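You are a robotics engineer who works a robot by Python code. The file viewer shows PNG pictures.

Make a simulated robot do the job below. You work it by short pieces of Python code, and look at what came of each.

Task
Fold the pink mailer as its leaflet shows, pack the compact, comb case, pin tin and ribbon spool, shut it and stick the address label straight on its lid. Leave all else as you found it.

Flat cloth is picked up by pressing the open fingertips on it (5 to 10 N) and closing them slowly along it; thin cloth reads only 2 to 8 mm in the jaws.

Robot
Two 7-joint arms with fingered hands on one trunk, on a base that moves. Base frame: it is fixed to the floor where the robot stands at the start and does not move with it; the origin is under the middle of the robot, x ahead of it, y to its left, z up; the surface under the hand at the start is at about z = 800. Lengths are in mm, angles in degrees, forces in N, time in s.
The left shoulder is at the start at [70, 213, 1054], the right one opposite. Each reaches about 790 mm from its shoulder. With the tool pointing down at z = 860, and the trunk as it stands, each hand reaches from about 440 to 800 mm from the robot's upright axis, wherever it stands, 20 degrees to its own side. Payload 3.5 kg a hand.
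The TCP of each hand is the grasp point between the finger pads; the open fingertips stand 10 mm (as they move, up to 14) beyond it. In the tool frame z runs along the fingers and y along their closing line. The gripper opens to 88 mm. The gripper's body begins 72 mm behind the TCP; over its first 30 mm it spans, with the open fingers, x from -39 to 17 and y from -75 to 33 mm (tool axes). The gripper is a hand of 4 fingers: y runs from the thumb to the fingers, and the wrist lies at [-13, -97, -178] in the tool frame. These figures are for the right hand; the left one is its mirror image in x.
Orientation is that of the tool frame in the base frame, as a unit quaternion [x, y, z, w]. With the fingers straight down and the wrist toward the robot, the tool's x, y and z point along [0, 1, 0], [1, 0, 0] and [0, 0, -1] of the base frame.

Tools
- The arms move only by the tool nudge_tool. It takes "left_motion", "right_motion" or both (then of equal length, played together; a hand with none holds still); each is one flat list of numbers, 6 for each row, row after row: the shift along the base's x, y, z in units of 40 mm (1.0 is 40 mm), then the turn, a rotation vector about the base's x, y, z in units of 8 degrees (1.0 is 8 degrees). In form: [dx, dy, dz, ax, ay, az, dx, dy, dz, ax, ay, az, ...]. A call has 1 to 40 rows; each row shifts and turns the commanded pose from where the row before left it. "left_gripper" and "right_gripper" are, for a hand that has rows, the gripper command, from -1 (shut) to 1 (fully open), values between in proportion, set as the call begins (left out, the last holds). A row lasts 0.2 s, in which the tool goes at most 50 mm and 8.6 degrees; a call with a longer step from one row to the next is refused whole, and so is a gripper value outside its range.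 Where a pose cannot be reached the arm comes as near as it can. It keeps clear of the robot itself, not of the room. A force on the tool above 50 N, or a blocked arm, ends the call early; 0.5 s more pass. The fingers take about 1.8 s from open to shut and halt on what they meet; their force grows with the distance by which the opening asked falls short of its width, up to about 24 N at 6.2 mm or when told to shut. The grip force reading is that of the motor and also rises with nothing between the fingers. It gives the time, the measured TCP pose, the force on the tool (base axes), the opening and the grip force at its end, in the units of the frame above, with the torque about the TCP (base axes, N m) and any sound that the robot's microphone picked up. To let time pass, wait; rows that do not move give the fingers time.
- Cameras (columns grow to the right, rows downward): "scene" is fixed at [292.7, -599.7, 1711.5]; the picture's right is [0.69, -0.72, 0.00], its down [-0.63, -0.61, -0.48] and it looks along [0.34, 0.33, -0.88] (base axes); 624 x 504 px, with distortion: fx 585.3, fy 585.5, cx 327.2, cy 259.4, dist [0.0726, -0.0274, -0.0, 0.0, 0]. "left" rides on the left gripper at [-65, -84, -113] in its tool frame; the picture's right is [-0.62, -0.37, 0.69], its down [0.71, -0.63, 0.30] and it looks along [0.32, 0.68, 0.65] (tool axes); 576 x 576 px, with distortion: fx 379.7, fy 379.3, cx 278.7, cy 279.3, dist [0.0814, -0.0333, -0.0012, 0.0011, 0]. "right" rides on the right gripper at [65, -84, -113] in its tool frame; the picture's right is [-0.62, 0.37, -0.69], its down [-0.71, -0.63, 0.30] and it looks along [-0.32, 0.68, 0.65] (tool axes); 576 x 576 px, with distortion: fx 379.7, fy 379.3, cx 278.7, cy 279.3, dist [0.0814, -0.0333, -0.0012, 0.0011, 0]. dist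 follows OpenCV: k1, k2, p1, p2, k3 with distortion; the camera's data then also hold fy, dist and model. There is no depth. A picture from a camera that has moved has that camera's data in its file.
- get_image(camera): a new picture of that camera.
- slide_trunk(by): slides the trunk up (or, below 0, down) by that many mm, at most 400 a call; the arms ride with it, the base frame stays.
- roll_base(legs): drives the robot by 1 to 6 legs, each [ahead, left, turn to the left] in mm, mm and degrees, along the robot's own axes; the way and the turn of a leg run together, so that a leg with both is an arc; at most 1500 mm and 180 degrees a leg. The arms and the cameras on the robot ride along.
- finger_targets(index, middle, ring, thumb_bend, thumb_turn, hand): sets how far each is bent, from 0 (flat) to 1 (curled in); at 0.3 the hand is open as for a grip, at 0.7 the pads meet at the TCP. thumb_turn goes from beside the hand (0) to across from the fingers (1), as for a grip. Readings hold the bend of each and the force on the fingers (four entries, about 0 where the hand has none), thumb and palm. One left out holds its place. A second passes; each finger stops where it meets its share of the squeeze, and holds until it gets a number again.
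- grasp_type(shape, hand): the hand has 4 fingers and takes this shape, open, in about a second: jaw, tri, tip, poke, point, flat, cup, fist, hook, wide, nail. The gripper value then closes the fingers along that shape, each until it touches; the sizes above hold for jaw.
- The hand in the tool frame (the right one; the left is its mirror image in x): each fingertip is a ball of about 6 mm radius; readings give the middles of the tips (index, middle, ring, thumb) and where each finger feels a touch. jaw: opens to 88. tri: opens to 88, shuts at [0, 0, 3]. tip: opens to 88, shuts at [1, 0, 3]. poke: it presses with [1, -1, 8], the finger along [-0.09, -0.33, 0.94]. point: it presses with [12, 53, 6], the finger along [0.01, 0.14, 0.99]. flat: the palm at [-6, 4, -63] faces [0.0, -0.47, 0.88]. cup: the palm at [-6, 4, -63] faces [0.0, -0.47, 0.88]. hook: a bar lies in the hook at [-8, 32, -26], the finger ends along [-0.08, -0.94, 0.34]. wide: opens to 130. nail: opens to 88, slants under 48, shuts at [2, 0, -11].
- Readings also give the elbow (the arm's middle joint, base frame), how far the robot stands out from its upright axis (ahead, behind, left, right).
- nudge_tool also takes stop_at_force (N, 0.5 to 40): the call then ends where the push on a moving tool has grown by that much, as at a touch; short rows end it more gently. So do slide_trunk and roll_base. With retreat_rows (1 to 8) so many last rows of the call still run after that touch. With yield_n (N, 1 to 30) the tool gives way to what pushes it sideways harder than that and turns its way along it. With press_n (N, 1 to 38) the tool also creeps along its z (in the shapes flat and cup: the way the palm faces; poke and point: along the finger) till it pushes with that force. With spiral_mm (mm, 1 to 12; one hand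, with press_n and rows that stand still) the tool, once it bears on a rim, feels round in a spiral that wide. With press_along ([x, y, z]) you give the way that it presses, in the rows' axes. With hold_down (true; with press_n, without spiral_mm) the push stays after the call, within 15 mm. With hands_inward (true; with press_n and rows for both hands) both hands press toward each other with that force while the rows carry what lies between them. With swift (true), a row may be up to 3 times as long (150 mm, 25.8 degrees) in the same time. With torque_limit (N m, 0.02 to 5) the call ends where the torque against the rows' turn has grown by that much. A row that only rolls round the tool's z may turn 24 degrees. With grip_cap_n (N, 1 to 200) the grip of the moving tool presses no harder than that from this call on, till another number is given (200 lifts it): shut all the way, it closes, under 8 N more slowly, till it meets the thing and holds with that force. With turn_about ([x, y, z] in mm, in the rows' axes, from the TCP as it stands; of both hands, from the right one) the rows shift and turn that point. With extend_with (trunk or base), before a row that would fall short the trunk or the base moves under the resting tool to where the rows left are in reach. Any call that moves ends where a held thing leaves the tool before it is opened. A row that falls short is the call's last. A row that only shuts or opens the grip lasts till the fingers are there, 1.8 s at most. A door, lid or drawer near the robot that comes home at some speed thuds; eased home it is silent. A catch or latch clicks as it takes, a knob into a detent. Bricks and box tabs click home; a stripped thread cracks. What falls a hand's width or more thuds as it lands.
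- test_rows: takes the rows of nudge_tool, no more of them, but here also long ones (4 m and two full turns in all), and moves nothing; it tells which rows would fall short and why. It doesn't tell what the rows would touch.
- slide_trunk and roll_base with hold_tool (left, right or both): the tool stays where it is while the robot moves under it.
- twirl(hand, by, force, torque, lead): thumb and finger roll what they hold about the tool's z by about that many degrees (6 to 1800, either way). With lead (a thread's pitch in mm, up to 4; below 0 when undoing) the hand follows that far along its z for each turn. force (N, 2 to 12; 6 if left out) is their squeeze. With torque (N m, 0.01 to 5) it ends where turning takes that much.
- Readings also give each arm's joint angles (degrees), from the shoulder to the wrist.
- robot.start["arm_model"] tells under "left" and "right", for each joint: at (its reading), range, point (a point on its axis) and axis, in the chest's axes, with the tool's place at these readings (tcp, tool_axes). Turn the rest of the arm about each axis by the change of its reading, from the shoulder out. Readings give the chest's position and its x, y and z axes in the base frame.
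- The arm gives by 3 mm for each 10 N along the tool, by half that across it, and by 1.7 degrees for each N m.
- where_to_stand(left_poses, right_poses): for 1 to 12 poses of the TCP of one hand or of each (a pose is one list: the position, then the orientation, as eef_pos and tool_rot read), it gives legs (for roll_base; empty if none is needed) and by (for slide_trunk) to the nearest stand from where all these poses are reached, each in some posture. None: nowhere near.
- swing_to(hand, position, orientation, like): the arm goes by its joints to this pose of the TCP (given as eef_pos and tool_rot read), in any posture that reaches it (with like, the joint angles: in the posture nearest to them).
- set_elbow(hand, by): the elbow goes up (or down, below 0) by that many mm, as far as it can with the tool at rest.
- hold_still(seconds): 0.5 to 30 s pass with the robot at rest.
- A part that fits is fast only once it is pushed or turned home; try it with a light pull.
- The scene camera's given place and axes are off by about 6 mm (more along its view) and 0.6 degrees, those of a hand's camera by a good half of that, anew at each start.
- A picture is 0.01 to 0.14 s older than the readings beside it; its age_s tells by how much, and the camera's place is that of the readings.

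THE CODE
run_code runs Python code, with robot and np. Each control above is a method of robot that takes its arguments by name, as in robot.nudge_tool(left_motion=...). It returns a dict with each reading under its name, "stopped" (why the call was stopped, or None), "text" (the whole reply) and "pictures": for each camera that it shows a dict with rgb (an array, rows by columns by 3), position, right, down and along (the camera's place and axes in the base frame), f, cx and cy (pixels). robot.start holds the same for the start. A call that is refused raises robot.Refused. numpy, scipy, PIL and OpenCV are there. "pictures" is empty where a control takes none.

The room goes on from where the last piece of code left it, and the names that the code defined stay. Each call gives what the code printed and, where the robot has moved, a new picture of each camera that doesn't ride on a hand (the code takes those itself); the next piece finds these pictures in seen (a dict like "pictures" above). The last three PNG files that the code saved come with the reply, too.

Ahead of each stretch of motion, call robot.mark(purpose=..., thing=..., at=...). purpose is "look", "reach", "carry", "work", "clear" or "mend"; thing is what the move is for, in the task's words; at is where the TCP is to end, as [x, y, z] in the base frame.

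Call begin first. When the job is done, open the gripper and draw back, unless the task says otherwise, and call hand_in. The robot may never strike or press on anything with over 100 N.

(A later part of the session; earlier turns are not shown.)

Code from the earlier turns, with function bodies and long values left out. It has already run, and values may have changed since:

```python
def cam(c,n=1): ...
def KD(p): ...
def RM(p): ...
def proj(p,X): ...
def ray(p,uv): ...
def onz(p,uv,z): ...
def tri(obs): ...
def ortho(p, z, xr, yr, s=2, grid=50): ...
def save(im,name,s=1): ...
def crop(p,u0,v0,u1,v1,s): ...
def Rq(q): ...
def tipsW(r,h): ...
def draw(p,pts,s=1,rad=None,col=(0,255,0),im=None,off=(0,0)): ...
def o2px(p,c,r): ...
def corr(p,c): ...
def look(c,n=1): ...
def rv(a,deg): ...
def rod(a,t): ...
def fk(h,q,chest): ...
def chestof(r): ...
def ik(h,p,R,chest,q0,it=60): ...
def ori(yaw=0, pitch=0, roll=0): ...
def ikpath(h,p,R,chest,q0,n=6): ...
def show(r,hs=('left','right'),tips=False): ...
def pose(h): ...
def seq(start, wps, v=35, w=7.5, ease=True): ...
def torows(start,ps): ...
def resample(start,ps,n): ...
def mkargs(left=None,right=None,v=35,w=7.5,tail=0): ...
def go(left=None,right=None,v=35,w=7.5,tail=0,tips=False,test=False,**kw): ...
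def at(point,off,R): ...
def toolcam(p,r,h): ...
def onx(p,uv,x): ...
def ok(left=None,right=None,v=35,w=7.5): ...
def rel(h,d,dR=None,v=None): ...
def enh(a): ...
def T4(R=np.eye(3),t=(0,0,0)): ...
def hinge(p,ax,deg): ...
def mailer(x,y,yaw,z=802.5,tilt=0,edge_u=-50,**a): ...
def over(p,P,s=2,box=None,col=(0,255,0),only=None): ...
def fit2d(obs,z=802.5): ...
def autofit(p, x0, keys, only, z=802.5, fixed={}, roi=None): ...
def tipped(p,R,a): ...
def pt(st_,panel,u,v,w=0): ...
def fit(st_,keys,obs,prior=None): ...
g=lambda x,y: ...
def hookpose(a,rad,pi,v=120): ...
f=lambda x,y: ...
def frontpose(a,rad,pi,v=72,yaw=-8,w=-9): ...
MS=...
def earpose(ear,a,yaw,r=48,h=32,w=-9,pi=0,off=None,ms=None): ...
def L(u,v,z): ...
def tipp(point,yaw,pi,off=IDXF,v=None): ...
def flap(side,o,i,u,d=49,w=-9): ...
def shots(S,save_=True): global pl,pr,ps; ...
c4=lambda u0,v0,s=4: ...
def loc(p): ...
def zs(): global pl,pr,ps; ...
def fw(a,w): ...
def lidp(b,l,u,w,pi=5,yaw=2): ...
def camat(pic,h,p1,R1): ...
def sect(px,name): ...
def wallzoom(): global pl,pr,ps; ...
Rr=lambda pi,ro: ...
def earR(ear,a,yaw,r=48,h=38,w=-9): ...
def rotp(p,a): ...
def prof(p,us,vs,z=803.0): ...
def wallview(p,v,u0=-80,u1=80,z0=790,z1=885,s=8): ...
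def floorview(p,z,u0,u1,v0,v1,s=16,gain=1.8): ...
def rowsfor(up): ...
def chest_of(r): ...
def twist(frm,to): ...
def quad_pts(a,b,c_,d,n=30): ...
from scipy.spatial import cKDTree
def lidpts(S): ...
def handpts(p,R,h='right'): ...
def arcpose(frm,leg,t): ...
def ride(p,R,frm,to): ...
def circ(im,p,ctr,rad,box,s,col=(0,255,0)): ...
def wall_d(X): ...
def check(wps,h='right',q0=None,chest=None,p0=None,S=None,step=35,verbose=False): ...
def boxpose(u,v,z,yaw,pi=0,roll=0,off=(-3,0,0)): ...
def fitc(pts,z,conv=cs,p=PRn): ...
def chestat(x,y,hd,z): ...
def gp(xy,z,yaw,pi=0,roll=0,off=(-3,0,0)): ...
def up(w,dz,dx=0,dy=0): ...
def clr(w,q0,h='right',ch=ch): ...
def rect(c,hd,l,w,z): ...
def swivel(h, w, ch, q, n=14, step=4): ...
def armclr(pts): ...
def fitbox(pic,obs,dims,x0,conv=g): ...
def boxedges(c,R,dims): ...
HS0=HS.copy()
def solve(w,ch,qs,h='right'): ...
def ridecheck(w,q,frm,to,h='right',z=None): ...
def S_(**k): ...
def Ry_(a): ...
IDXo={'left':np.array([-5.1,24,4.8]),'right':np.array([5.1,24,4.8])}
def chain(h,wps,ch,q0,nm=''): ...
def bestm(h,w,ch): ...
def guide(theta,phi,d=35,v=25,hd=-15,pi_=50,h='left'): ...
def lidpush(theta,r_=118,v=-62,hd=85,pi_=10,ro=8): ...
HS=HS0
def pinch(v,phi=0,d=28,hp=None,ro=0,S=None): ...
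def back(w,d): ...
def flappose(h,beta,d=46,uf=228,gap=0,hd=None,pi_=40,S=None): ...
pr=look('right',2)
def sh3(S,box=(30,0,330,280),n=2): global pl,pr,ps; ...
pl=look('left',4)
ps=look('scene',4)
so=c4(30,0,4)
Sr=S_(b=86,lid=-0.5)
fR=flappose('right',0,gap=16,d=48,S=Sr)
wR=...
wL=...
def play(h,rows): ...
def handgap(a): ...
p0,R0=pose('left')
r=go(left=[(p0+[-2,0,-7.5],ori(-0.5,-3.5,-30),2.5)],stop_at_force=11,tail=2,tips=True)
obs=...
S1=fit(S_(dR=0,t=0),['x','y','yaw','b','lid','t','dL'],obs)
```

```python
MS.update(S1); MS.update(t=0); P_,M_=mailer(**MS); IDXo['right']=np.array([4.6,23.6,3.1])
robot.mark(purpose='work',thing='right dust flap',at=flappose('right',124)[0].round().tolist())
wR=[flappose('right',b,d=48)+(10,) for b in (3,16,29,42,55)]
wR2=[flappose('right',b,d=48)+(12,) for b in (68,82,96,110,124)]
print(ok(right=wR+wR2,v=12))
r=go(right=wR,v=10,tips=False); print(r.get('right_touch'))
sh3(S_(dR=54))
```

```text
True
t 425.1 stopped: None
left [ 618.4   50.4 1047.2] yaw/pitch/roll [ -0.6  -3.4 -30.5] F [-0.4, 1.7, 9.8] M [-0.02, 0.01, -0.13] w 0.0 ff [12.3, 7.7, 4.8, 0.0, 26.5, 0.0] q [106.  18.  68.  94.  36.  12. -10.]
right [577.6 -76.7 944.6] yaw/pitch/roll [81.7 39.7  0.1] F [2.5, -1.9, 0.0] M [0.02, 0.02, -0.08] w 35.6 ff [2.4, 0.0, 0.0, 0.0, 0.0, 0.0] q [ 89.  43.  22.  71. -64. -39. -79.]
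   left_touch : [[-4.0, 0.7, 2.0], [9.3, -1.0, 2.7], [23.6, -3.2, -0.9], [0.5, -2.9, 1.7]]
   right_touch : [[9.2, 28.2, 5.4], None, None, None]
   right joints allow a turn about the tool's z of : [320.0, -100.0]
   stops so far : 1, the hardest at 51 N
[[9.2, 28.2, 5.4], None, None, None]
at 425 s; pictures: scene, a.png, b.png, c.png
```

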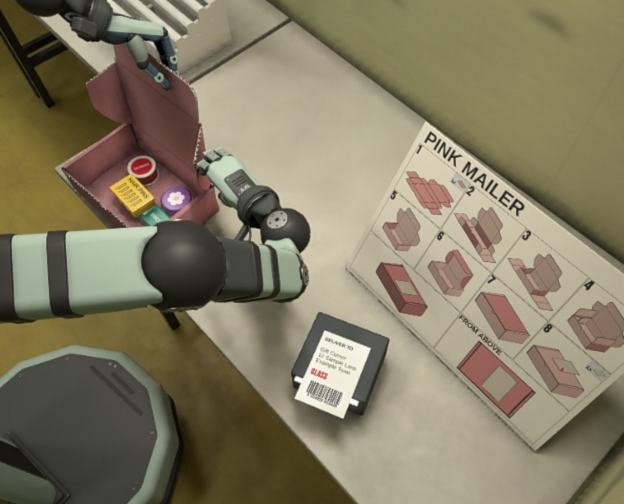

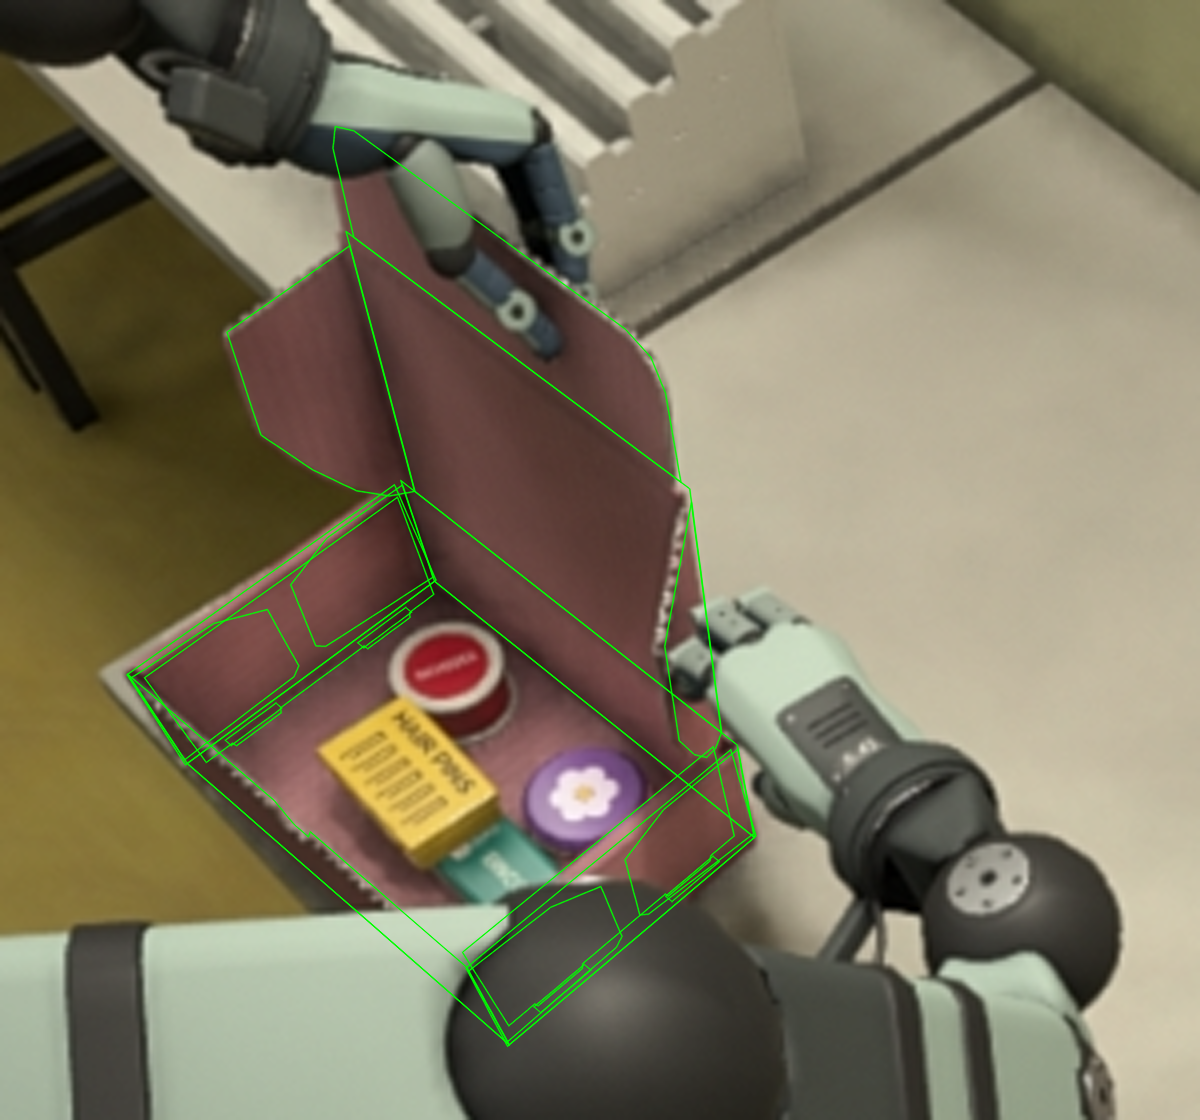

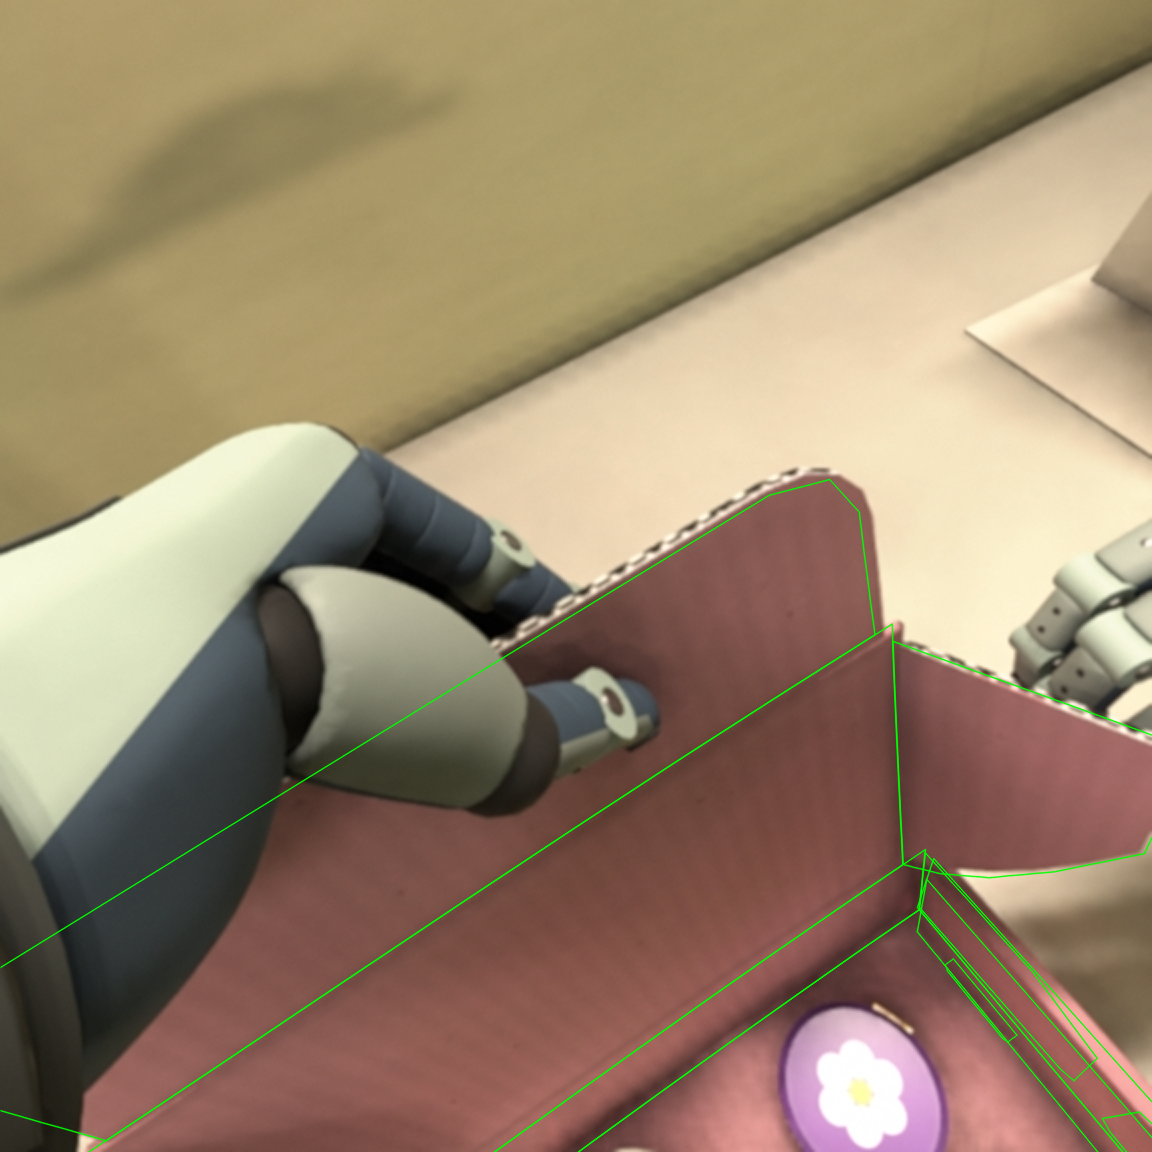

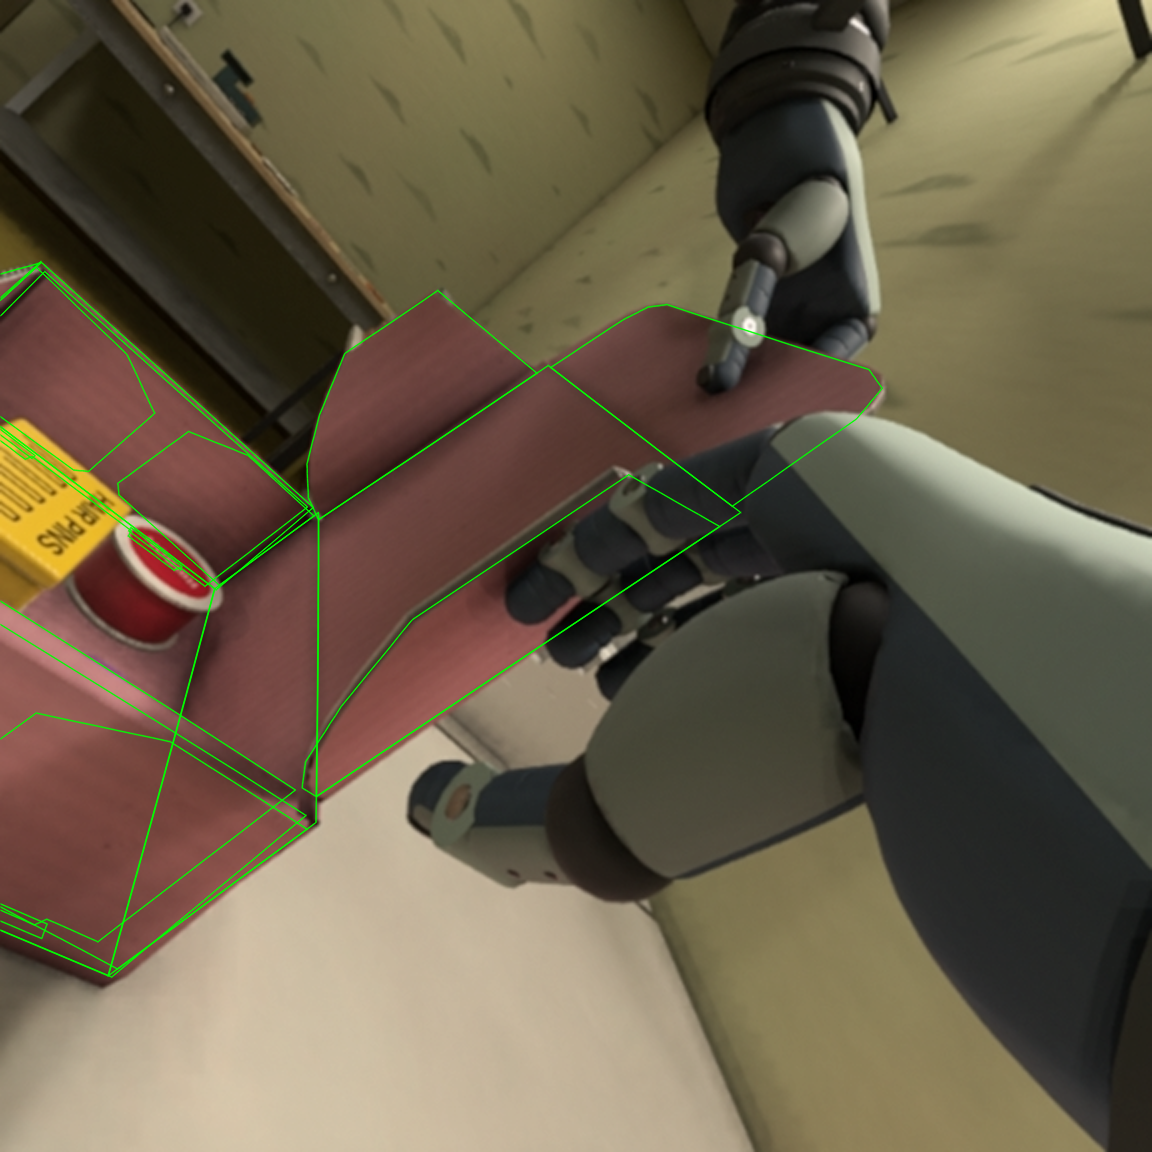

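```python
wR2=[flappose('right',b,d=48)+(12,) for b in (68,82,96,111,126)]
e=wR2[-1]
r=go(right=wR2,v=12,tail=1); print(r.get('right_touch'),loc(tipsW(r,'right'))[0])
robot.mark(purpose='clear',thing='right dust flap',at=(e[0]+[-5,-65,18]).round().tolist())
r=go(right=[(e[0]+[-10,-25,2],e[1],14),(e[0]+[-5,-68,18],ori(58,33),25)])
sh3(S_(dR=87))
```

```text
t 427.4 stopped: None
left [ 618.9   50.4 1047.2] yaw/pitch/roll [ -0.6  -3.2 -30.5] F [1.7, 1.1, 10.2] M [0.01, -0.06, -0.11] w 0.0 ff [12.1, 8.0, 6.0, 0.0, 26.2, 0.1] q [106.  18.  68.  94.  36.  12. -10.]
right [556.9 -19.  950.2] yaw/pitch/roll [45.7 40.2  0.1] F [-0.8, -1.7, 1.1] M [0.02, -0.04, -0.01] w 36.0 ff [2.4, 0.0, 0.1, 0.0, 0.1, 0.0] q [  95.   43.   17.  113.  -60.   17. -105.]
   left_touch : [[-3.3, 0.8, 1.8], [9.0, -1.3, 3.1], [23.3, -2.6, -0.5], [0.8, -3.2, 1.9]]
   right_touch : [[7.6, 26.7, 8.8], None, None, None]
   right joints allow a turn about the tool's z of : [130.0, -150.0]
   stops so far : 1, the hardest at 51 N
[[7.6, 26.7, 8.8], None, None, None] [ 46.5 -82.6 160.6]
t 429.7 stopped: None
left [ 618.6   48.9 1046.9] yaw/pitch/roll [ -0.5  -3.4 -30.5] F [0.8, 1.7, 7.4] M [-0.01, 0.05, -0.01] w 0.0 ff [16.9, 5.7, 5.7, 0.0, 29.0, 0.0] q [106.  18.  68.  94.  36.  12. -10.]
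right [551.3 -85.6 964.7] yaw/pitch/roll [57.9 32.7 -0.3] F [0.5, -0.8, -0.3] M [-0.02, -0.01, 0.02] w 35.2 ff [0.0, 0.1, 0.0, 0.1, 0.0, 0.0] q [114.  48.   3. 109. -50.  -6. -95.]
   left_touch : [[-9.2, -0.3, 2.7], [7.9, -2.0, 3.4], [23.6, -3.5, -2.2], [0.4, -3.7, 1.4]]
   right joints allow a turn about the tool's z of : [70.0, -140.0]
   stops so far : 1, the hardest at 51 N
at 430 s; pictures: scene, a.png, b.png, c.png
```

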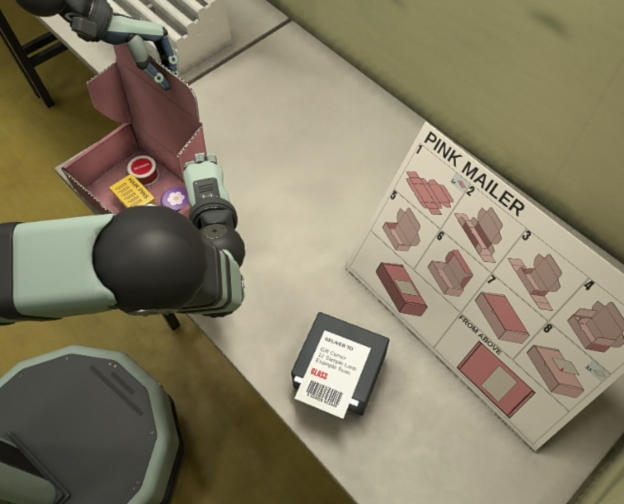

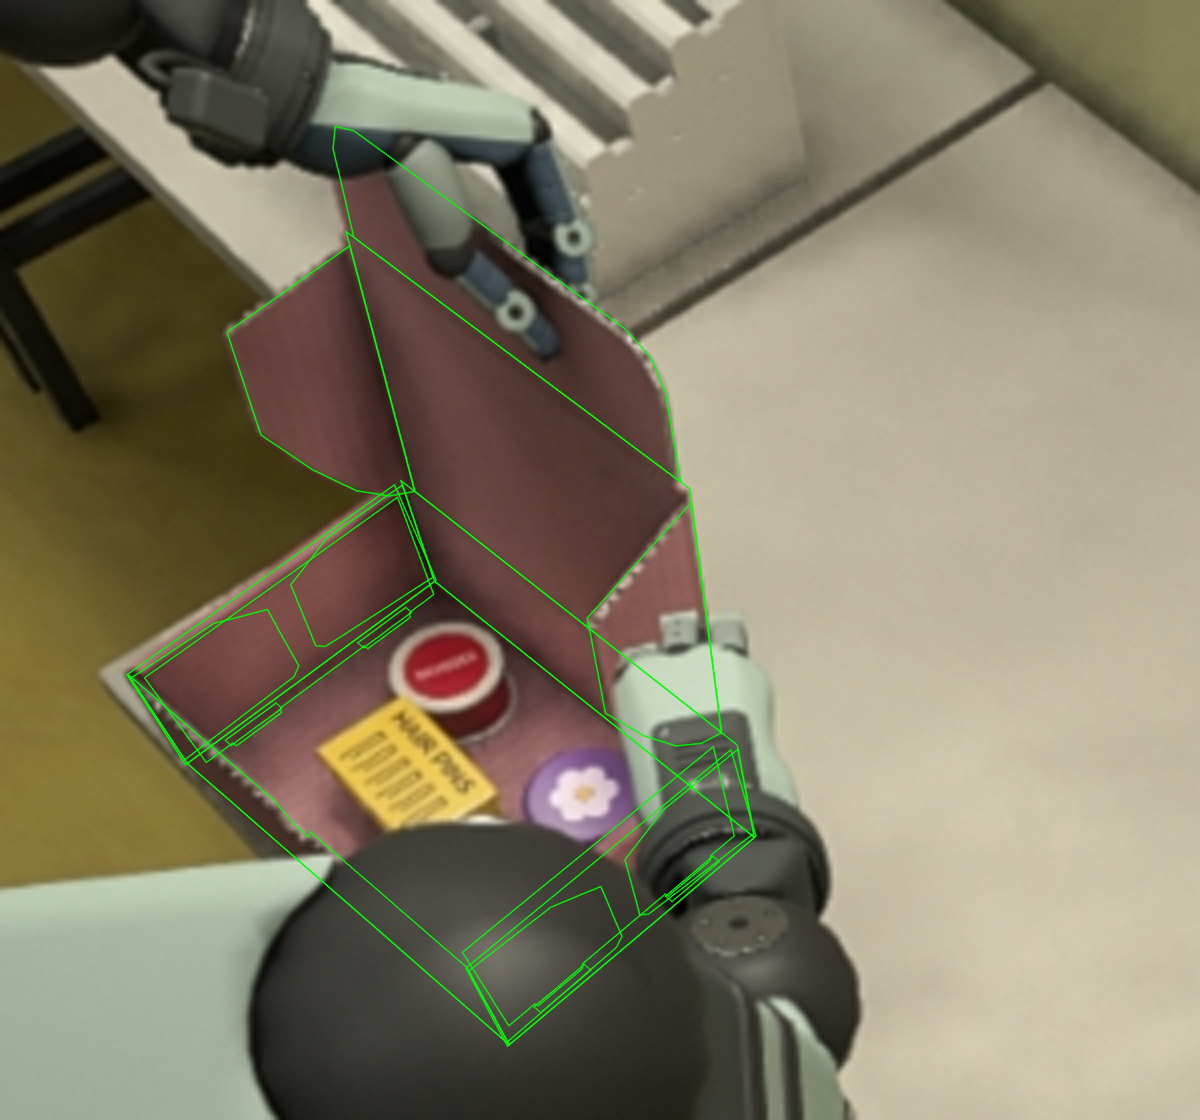

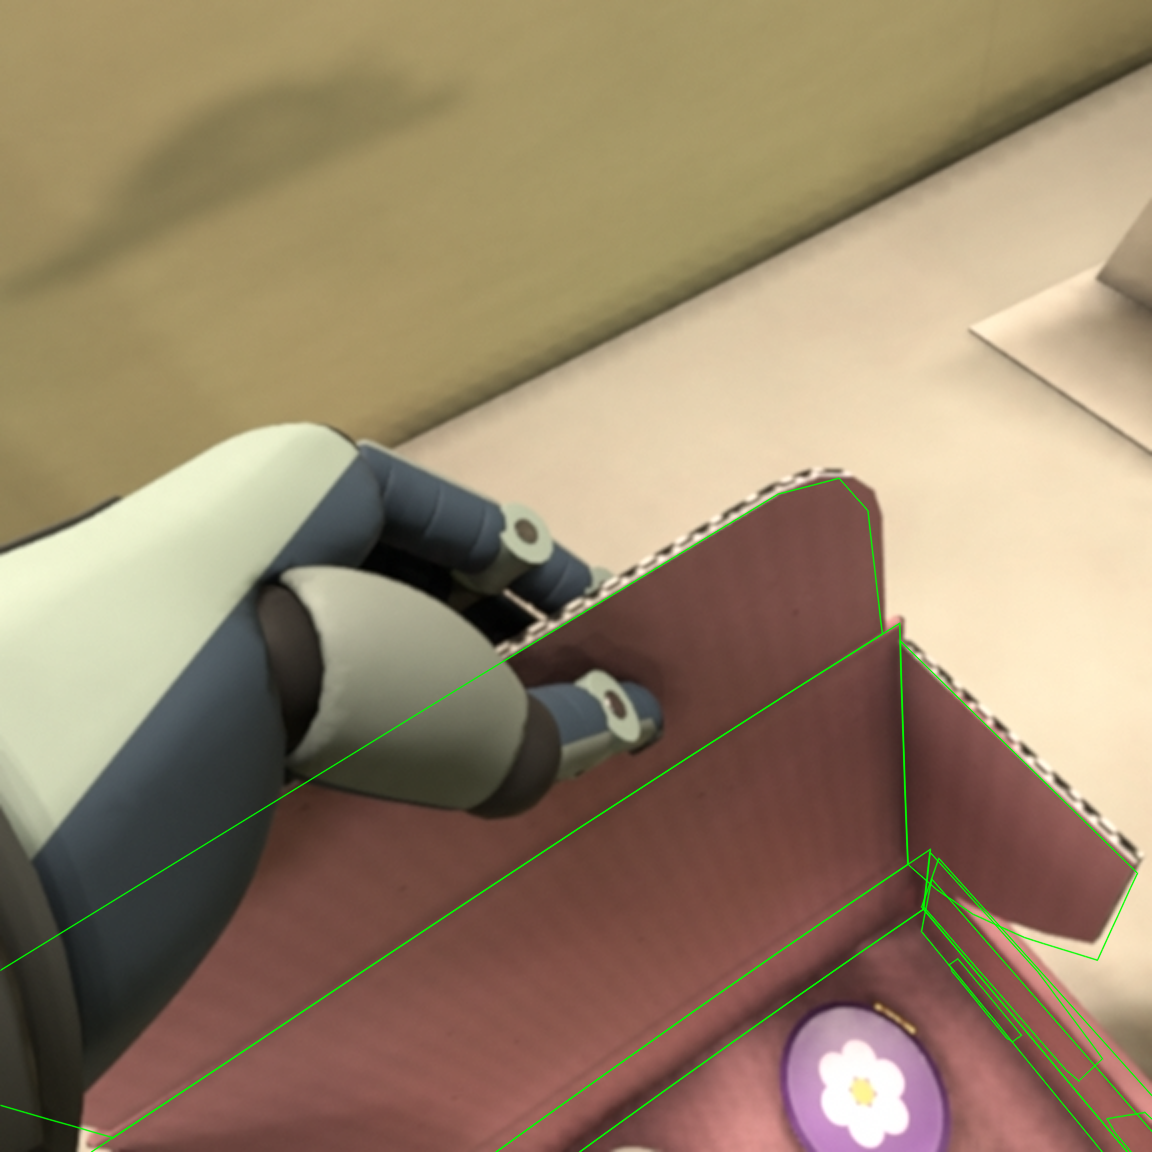

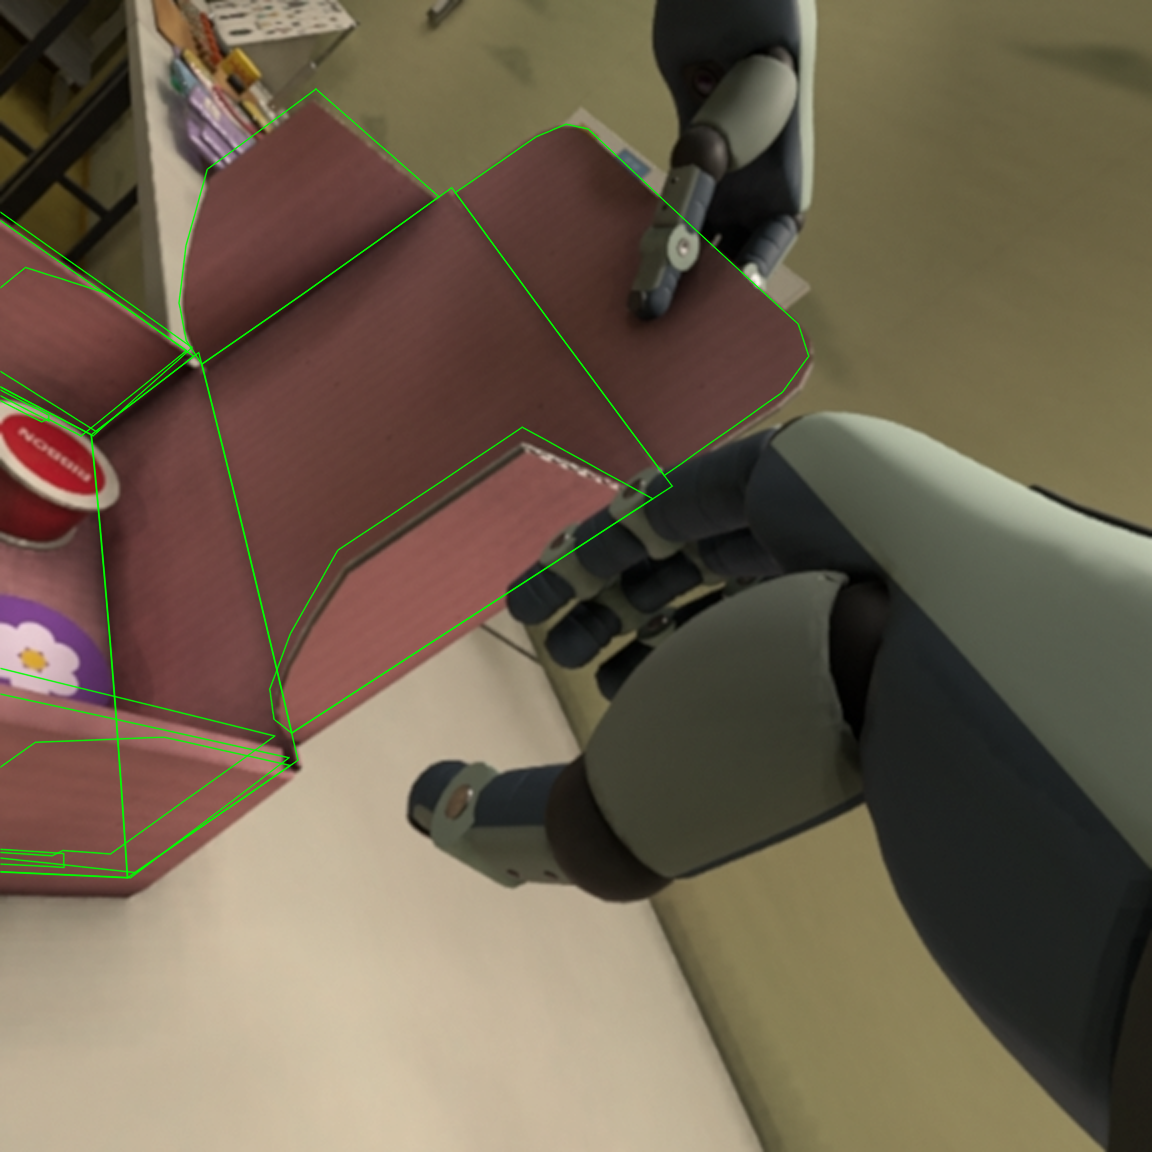

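```python
MS.update(dR=84)
def boxpts(S,keys=('lid','tuck','dL','dR','back','front','oL','oR','iL','iR')):
    P,_=mailer(**S); out=[]
    for k in keys:
        q=np.array(P[k]); m=q.mean(0)
        for i in range(len(q)):
            e=np.linspace(q[i],q[(i+1)%len(q)],30)
            for s in np.linspace(0.2,1,7): out.append(m+(e-m)*s)
    return np.vstack(out)
def gapto(w,h,S,keys,skip=0,HSx=None):
    q=(HSx if HSx is not None else HS).copy()
    if h=='left': q[:,0]*=-1
    X=w[0]+q[:,:3]@w[1].T; d=cKDTree(boxpts(S,keys)).query(X)[0]-q[:,3]; d=d[skip:]; return int(d.min()),int(d.argmin()+skip)
HSc=HS0.copy(); HSc[:4,1]=[6,6,6,-7]; HSc[:4,2]=3; HSc[:4,3]=6.5; HSc[4:6,1]=20; HSc[8,1]=-27
p0,R0=pose('left'); pv=p0+R0@np.array([-2,-2,3.])
tl=(np.linalg.inv(mailer(**MS)[1]['tuck'])@np.r_[pv,1])[:3]; print('pivot in tuck',tl.round(1))
def tuckpose(phi,hp,lid,d=tl[0]-285):
    s=S_(t=phi,lid=lid); R=Ry_(hp)@R0; return (at(pt(s,'tuck',285+d,tl[1],tl[2]),(-2,-2,3),R),R),s
steps=[(4,8,-1.5),(12,17,0),(22,26,1),(34,35,1.5),(46,44,1.5),(58,52,1.5),(70,60,1.5),(82,67,1),(92,73,1),(102,78,1),(112,83,1)]
wT=[]
for ph,hp,ld in steps:
    w,s=tuckpose(ph,hp,ld); wT.append(w); print(ph,w[0].round(),gapto(w,'left',s,('front','oL','oR','dL','dR','lid'),HSx=HSc))
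print(ok(left=wT,v=10,w=7.5),len(mkargs(wT,None,10,7.5)['left_motion'])//6)
print(handgap(mkargs(wT,[pose('right')],10,7.5)))
```

```text
pivot in tuck [318.1 -38.1   2.7]
4 [ 612.   49. 1048.] (16, 2)
12 [ 602.   48. 1047.] (16, 2)
22 [ 593.   48. 1046.] (16, 2)
34 [ 586.   48. 1042.] (15, 2)
46 [ 580.   47. 1038.] (14, 2)
58 [ 576.   47. 1032.] (13, 2)
70 [ 572.   47. 1026.] (12, 2)
82 [ 572.   47. 1019.] (12, 2)
92 [ 572.   47. 1014.] (11, 2)
102 [ 572.   47. 1008.] (11, 2)
112 [ 574.   47. 1002.] (9, 2)
True 18
[98, 97, 95, 94, 92, 91, 89, 88, 87, 86, 85, 85, 84, 84, 84, 85, 86, 88]
at 430 s; pictures: scene
```

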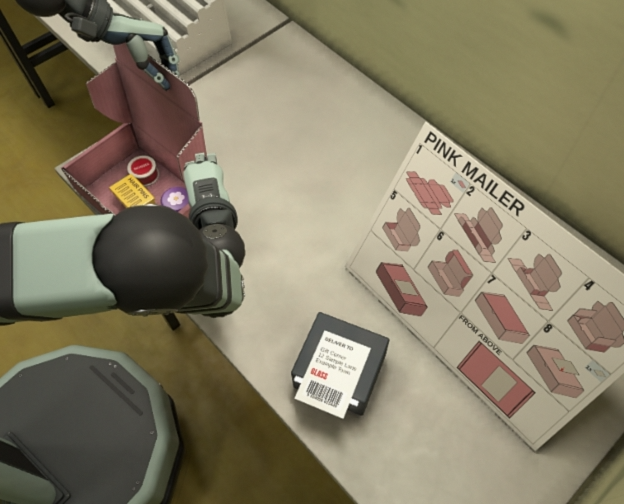

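```python
robot.mark(purpose='work',thing='tuck flap',at=wT[-1][0].round().tolist())
off0=None
r=go(left=wT[:5],v=10,w=7.5,tips=True)
sh3(S_(t=46,lid=1.5))
```

```text
t 432.4 stopped: None
left [ 577.1   49.8 1040.7] yaw/pitch/roll [-21.5  44.1 -19.7] F [-2.1, 3.3, 15.3] M [0.08, 0.06, -0.08] w 0.0 ff [19.4, 9.3, 2.1, 0.0, 27.3, 0.0] q [106.   4.  26. 114. -56.  68. -65.]
   bend [0.66, 0.7, 0.71, 0.71, 1.0] tips [[-7.5, 8.3, 4.0], [9.5, 4.1, 3.6], [23.0, 4.4, -0.5], [-3.0, 0.2, 0.0]] 
   W [[583.0, 40.9, 1046.0], [585.5, 56.2, 1037.7], [588.1, 70.0, 1036.2], [576.2, 47.2, 1041.8]]
right [550.8 -85.  964.4] yaw/pitch/roll [57.9 32.8 -0.4] F [0.7, 0.0, 1.4] M [0.02, 0.0, 0.0] w 35.2 ff [0.0, 0.0, 0.0, 0.1, 0.0, 0.1] q [112.  49.   4. 108. -48.  -7. -96.]
   bend [0.54, 0.54, 0.54, 0.54, 1.0] tips [[5.4, 23.9, 4.7], [-8.8, 22.6, 2.8], [-23.0, 24.3, 0.3], [-0.4, -24.9, 1.8]] 
   W [[558.2, -62.9, 973.3], [569.1, -72.2, 974.3], [581.2, -79.7, 977.5], [540.6, -102.2, 949.4]]
   left_touch : [[-8.1, 7.3, 2.8], [7.8, 1.9, 3.2], [22.2, 0.0, -1.6], [-2.9, 2.7, 1.8]]
   left joints allow a turn about the tool's z of : [110.0, -100.0]
   stops so far : 1, the hardest at 51 N
at 432 s; pictures: scene, a.png, b.png, c.png
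```

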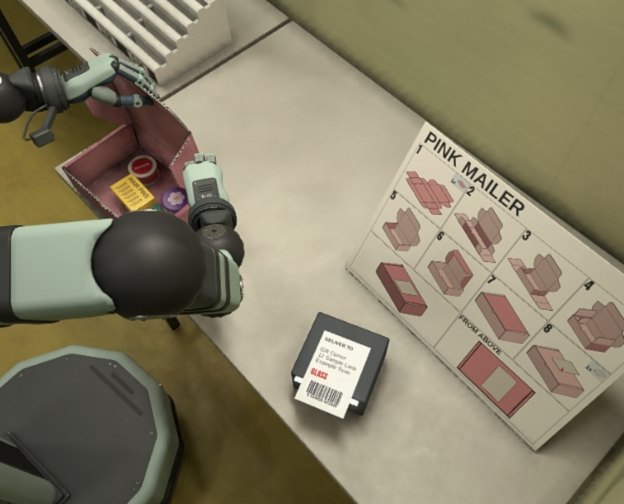

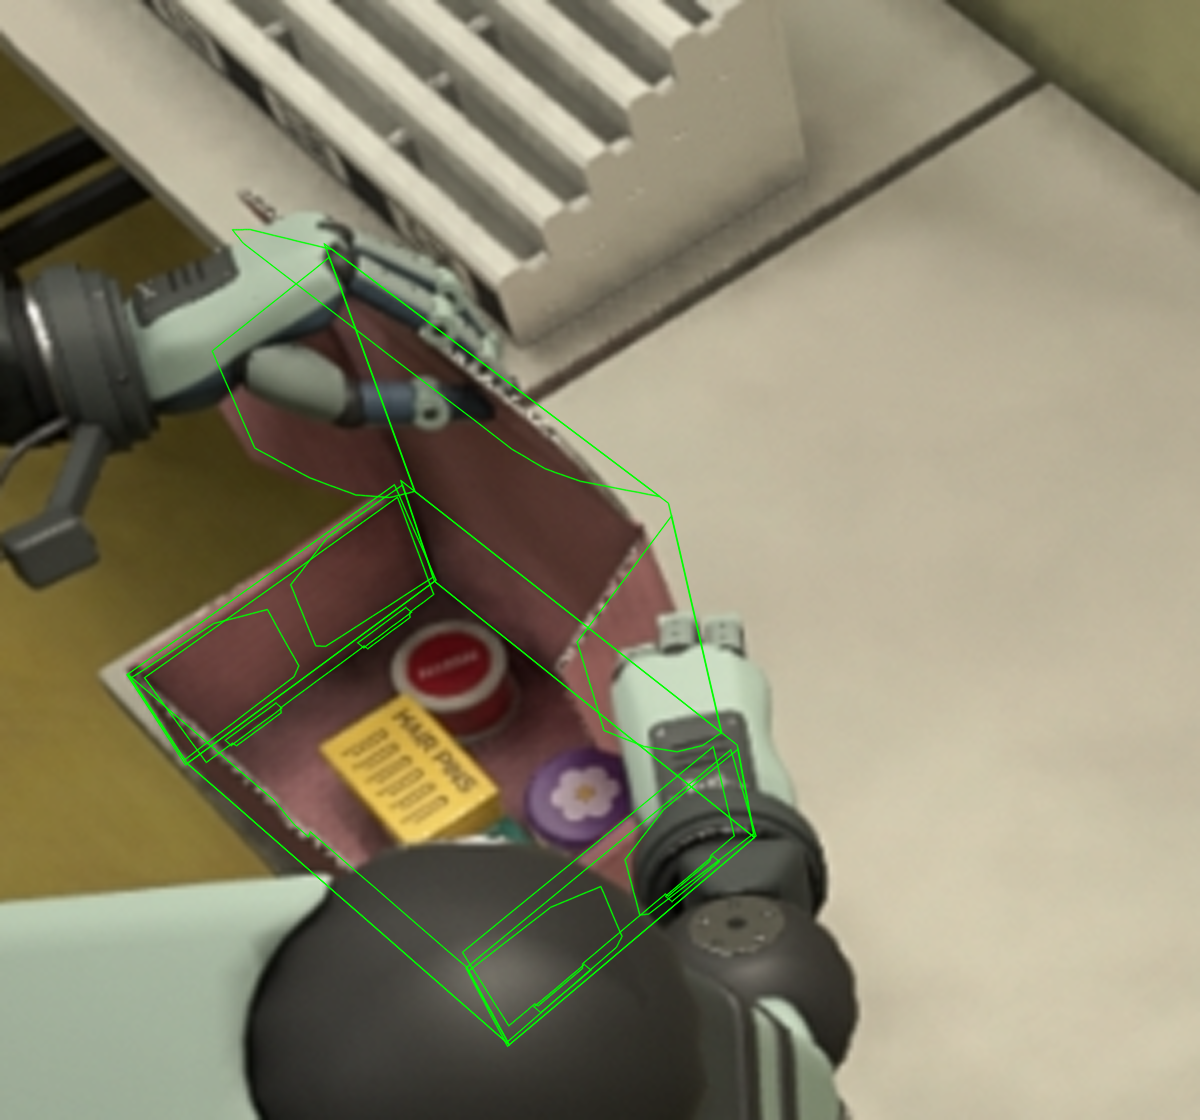

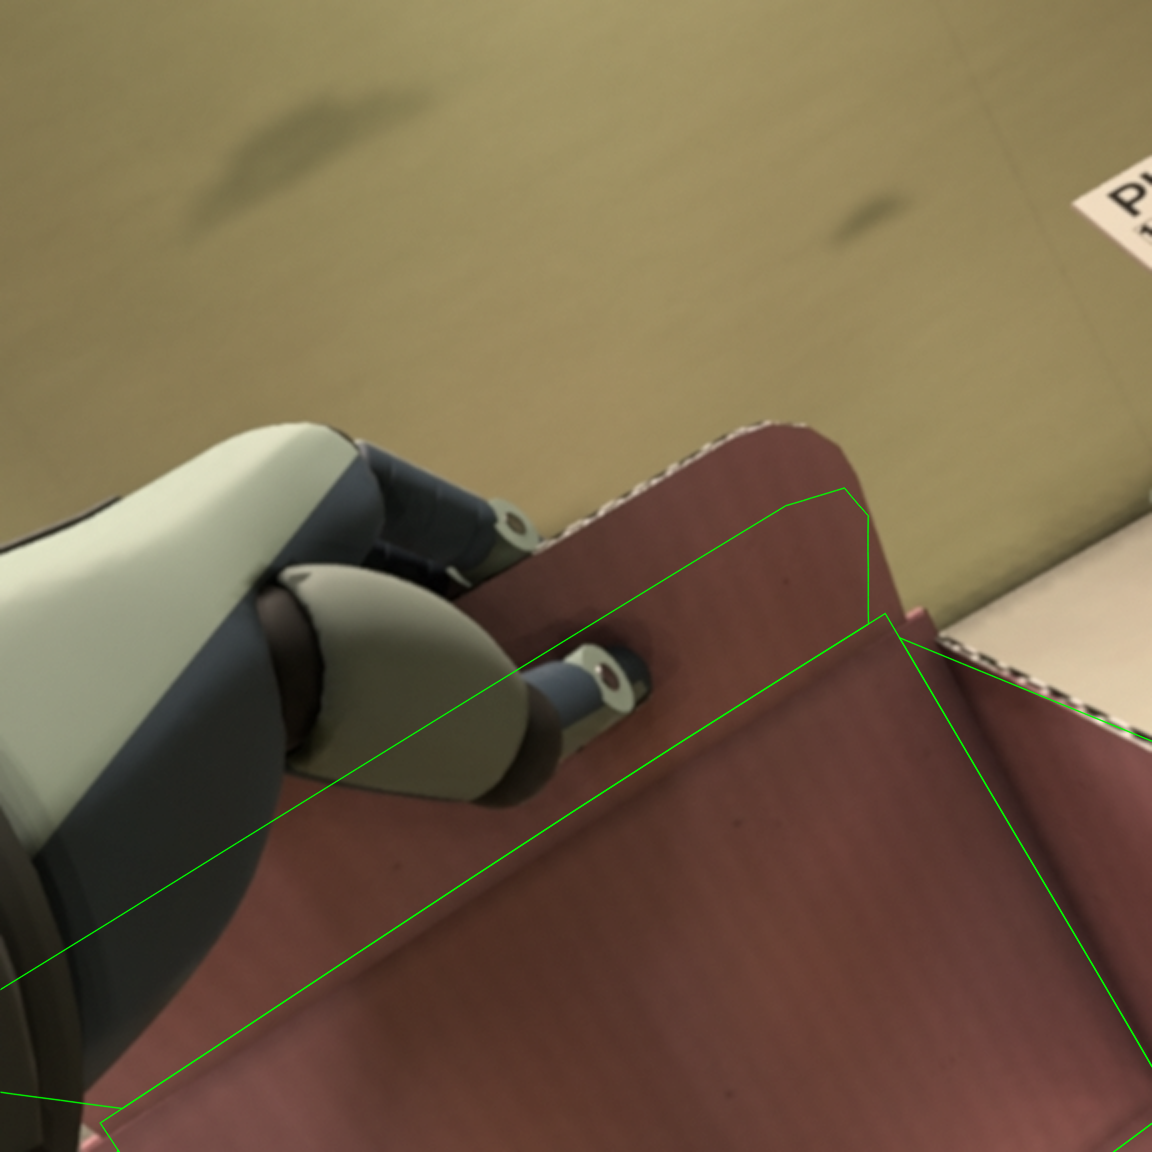

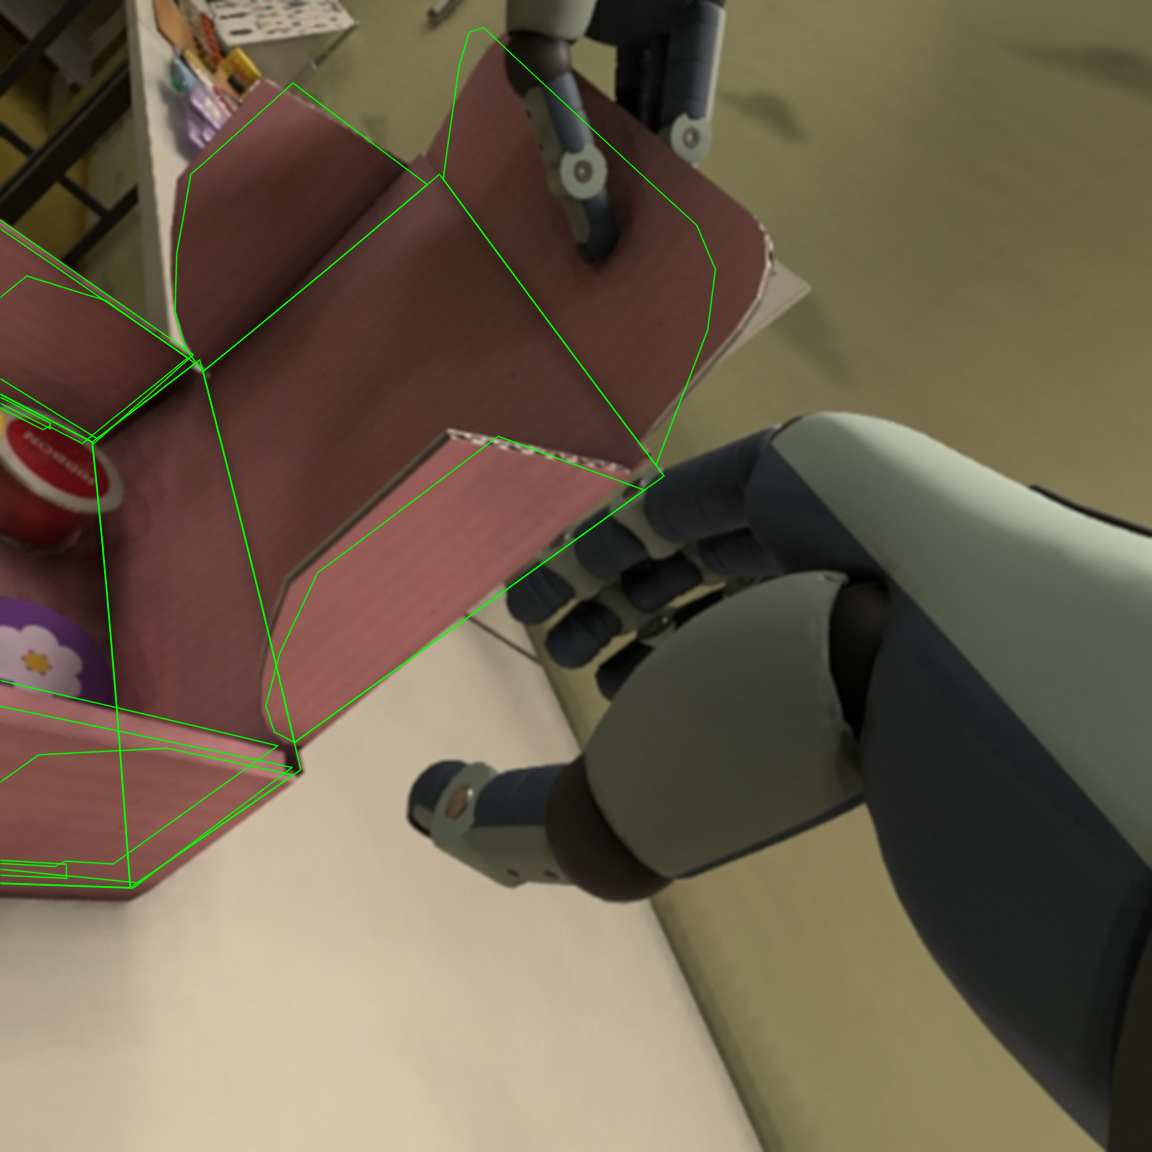

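```python
# keep following the planned (commanded) arc
def gofrom(h,start,wps,v=10,w=7.5,tail=0,**kw):
    s=seq(start,wps,v,w); rows=torows(start,s)+[0.0]*6*tail
    r=robot.nudge_tool(**{h+'_motion':rows},**kw); show(r,tips=True); return r
r=gofrom('left',wT[4],wT[5:10],tail=1)
sh3(S_(t=100,lid=1))
```

```text
t 435.8 stopped: None
left [ 568.9   49.8 1012.9] yaw/pitch/roll [-27.3  76.   -3.4] F [-1.5, 3.3, 17.1] M [0.09, -0.29, 0.02] w 0.0 ff [15.5, 13.5, 6.0, 0.1, 19.5, 0.0] q [  40.   20.   81.   92.  -69.    3. -141.]
   bend [0.64, 0.65, 0.68, 0.74, 1.0] tips [[-8.1, 10.4, 4.0], [9.1, 9.8, 6.4], [24.1, 8.2, 0.6], [-2.5, 1.3, 0.0]] 
   W [[571.1, 40.2, 1022.5], [580.9, 54.4, 1020.3], [582.4, 70.4, 1019.3], [568.1, 47.5, 1014.3]]
right [550.9 -85.2 964.5] yaw/pitch/roll [57.9 32.8 -0.4] F [1.1, 0.7, 0.0] M [-0.01, 0.01, 0.01] w 35.2 ff [0.0, 0.1, 0.1, 0.1, 0.0, 0.0] q [113.  49.   4. 108. -48.  -7. -96.]
   bend [0.54, 0.54, 0.54, 0.54, 1.0] tips [[5.4, 23.9, 4.7], [-8.8, 22.6, 2.8], [-23.0, 24.3, 0.3], [-0.4, -24.9, 1.8]] 
   W [[558.3, -63.1, 973.4], [569.2, -72.4, 974.4], [581.3, -79.9, 977.6], [540.7, -102.4, 949.5]]
   left_touch : [[-8.4, 6.1, 4.4], [8.0, 6.2, 6.3], [23.7, 4.9, 1.6], [-3.2, 3.4, 0.2]]
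   left joints allow a turn about the tool's z of : [150.0, -80.0]
   stops so far : 1, the hardest at 51 N
at 436 s; pictures: scene, a.png, b.png, c.png
```

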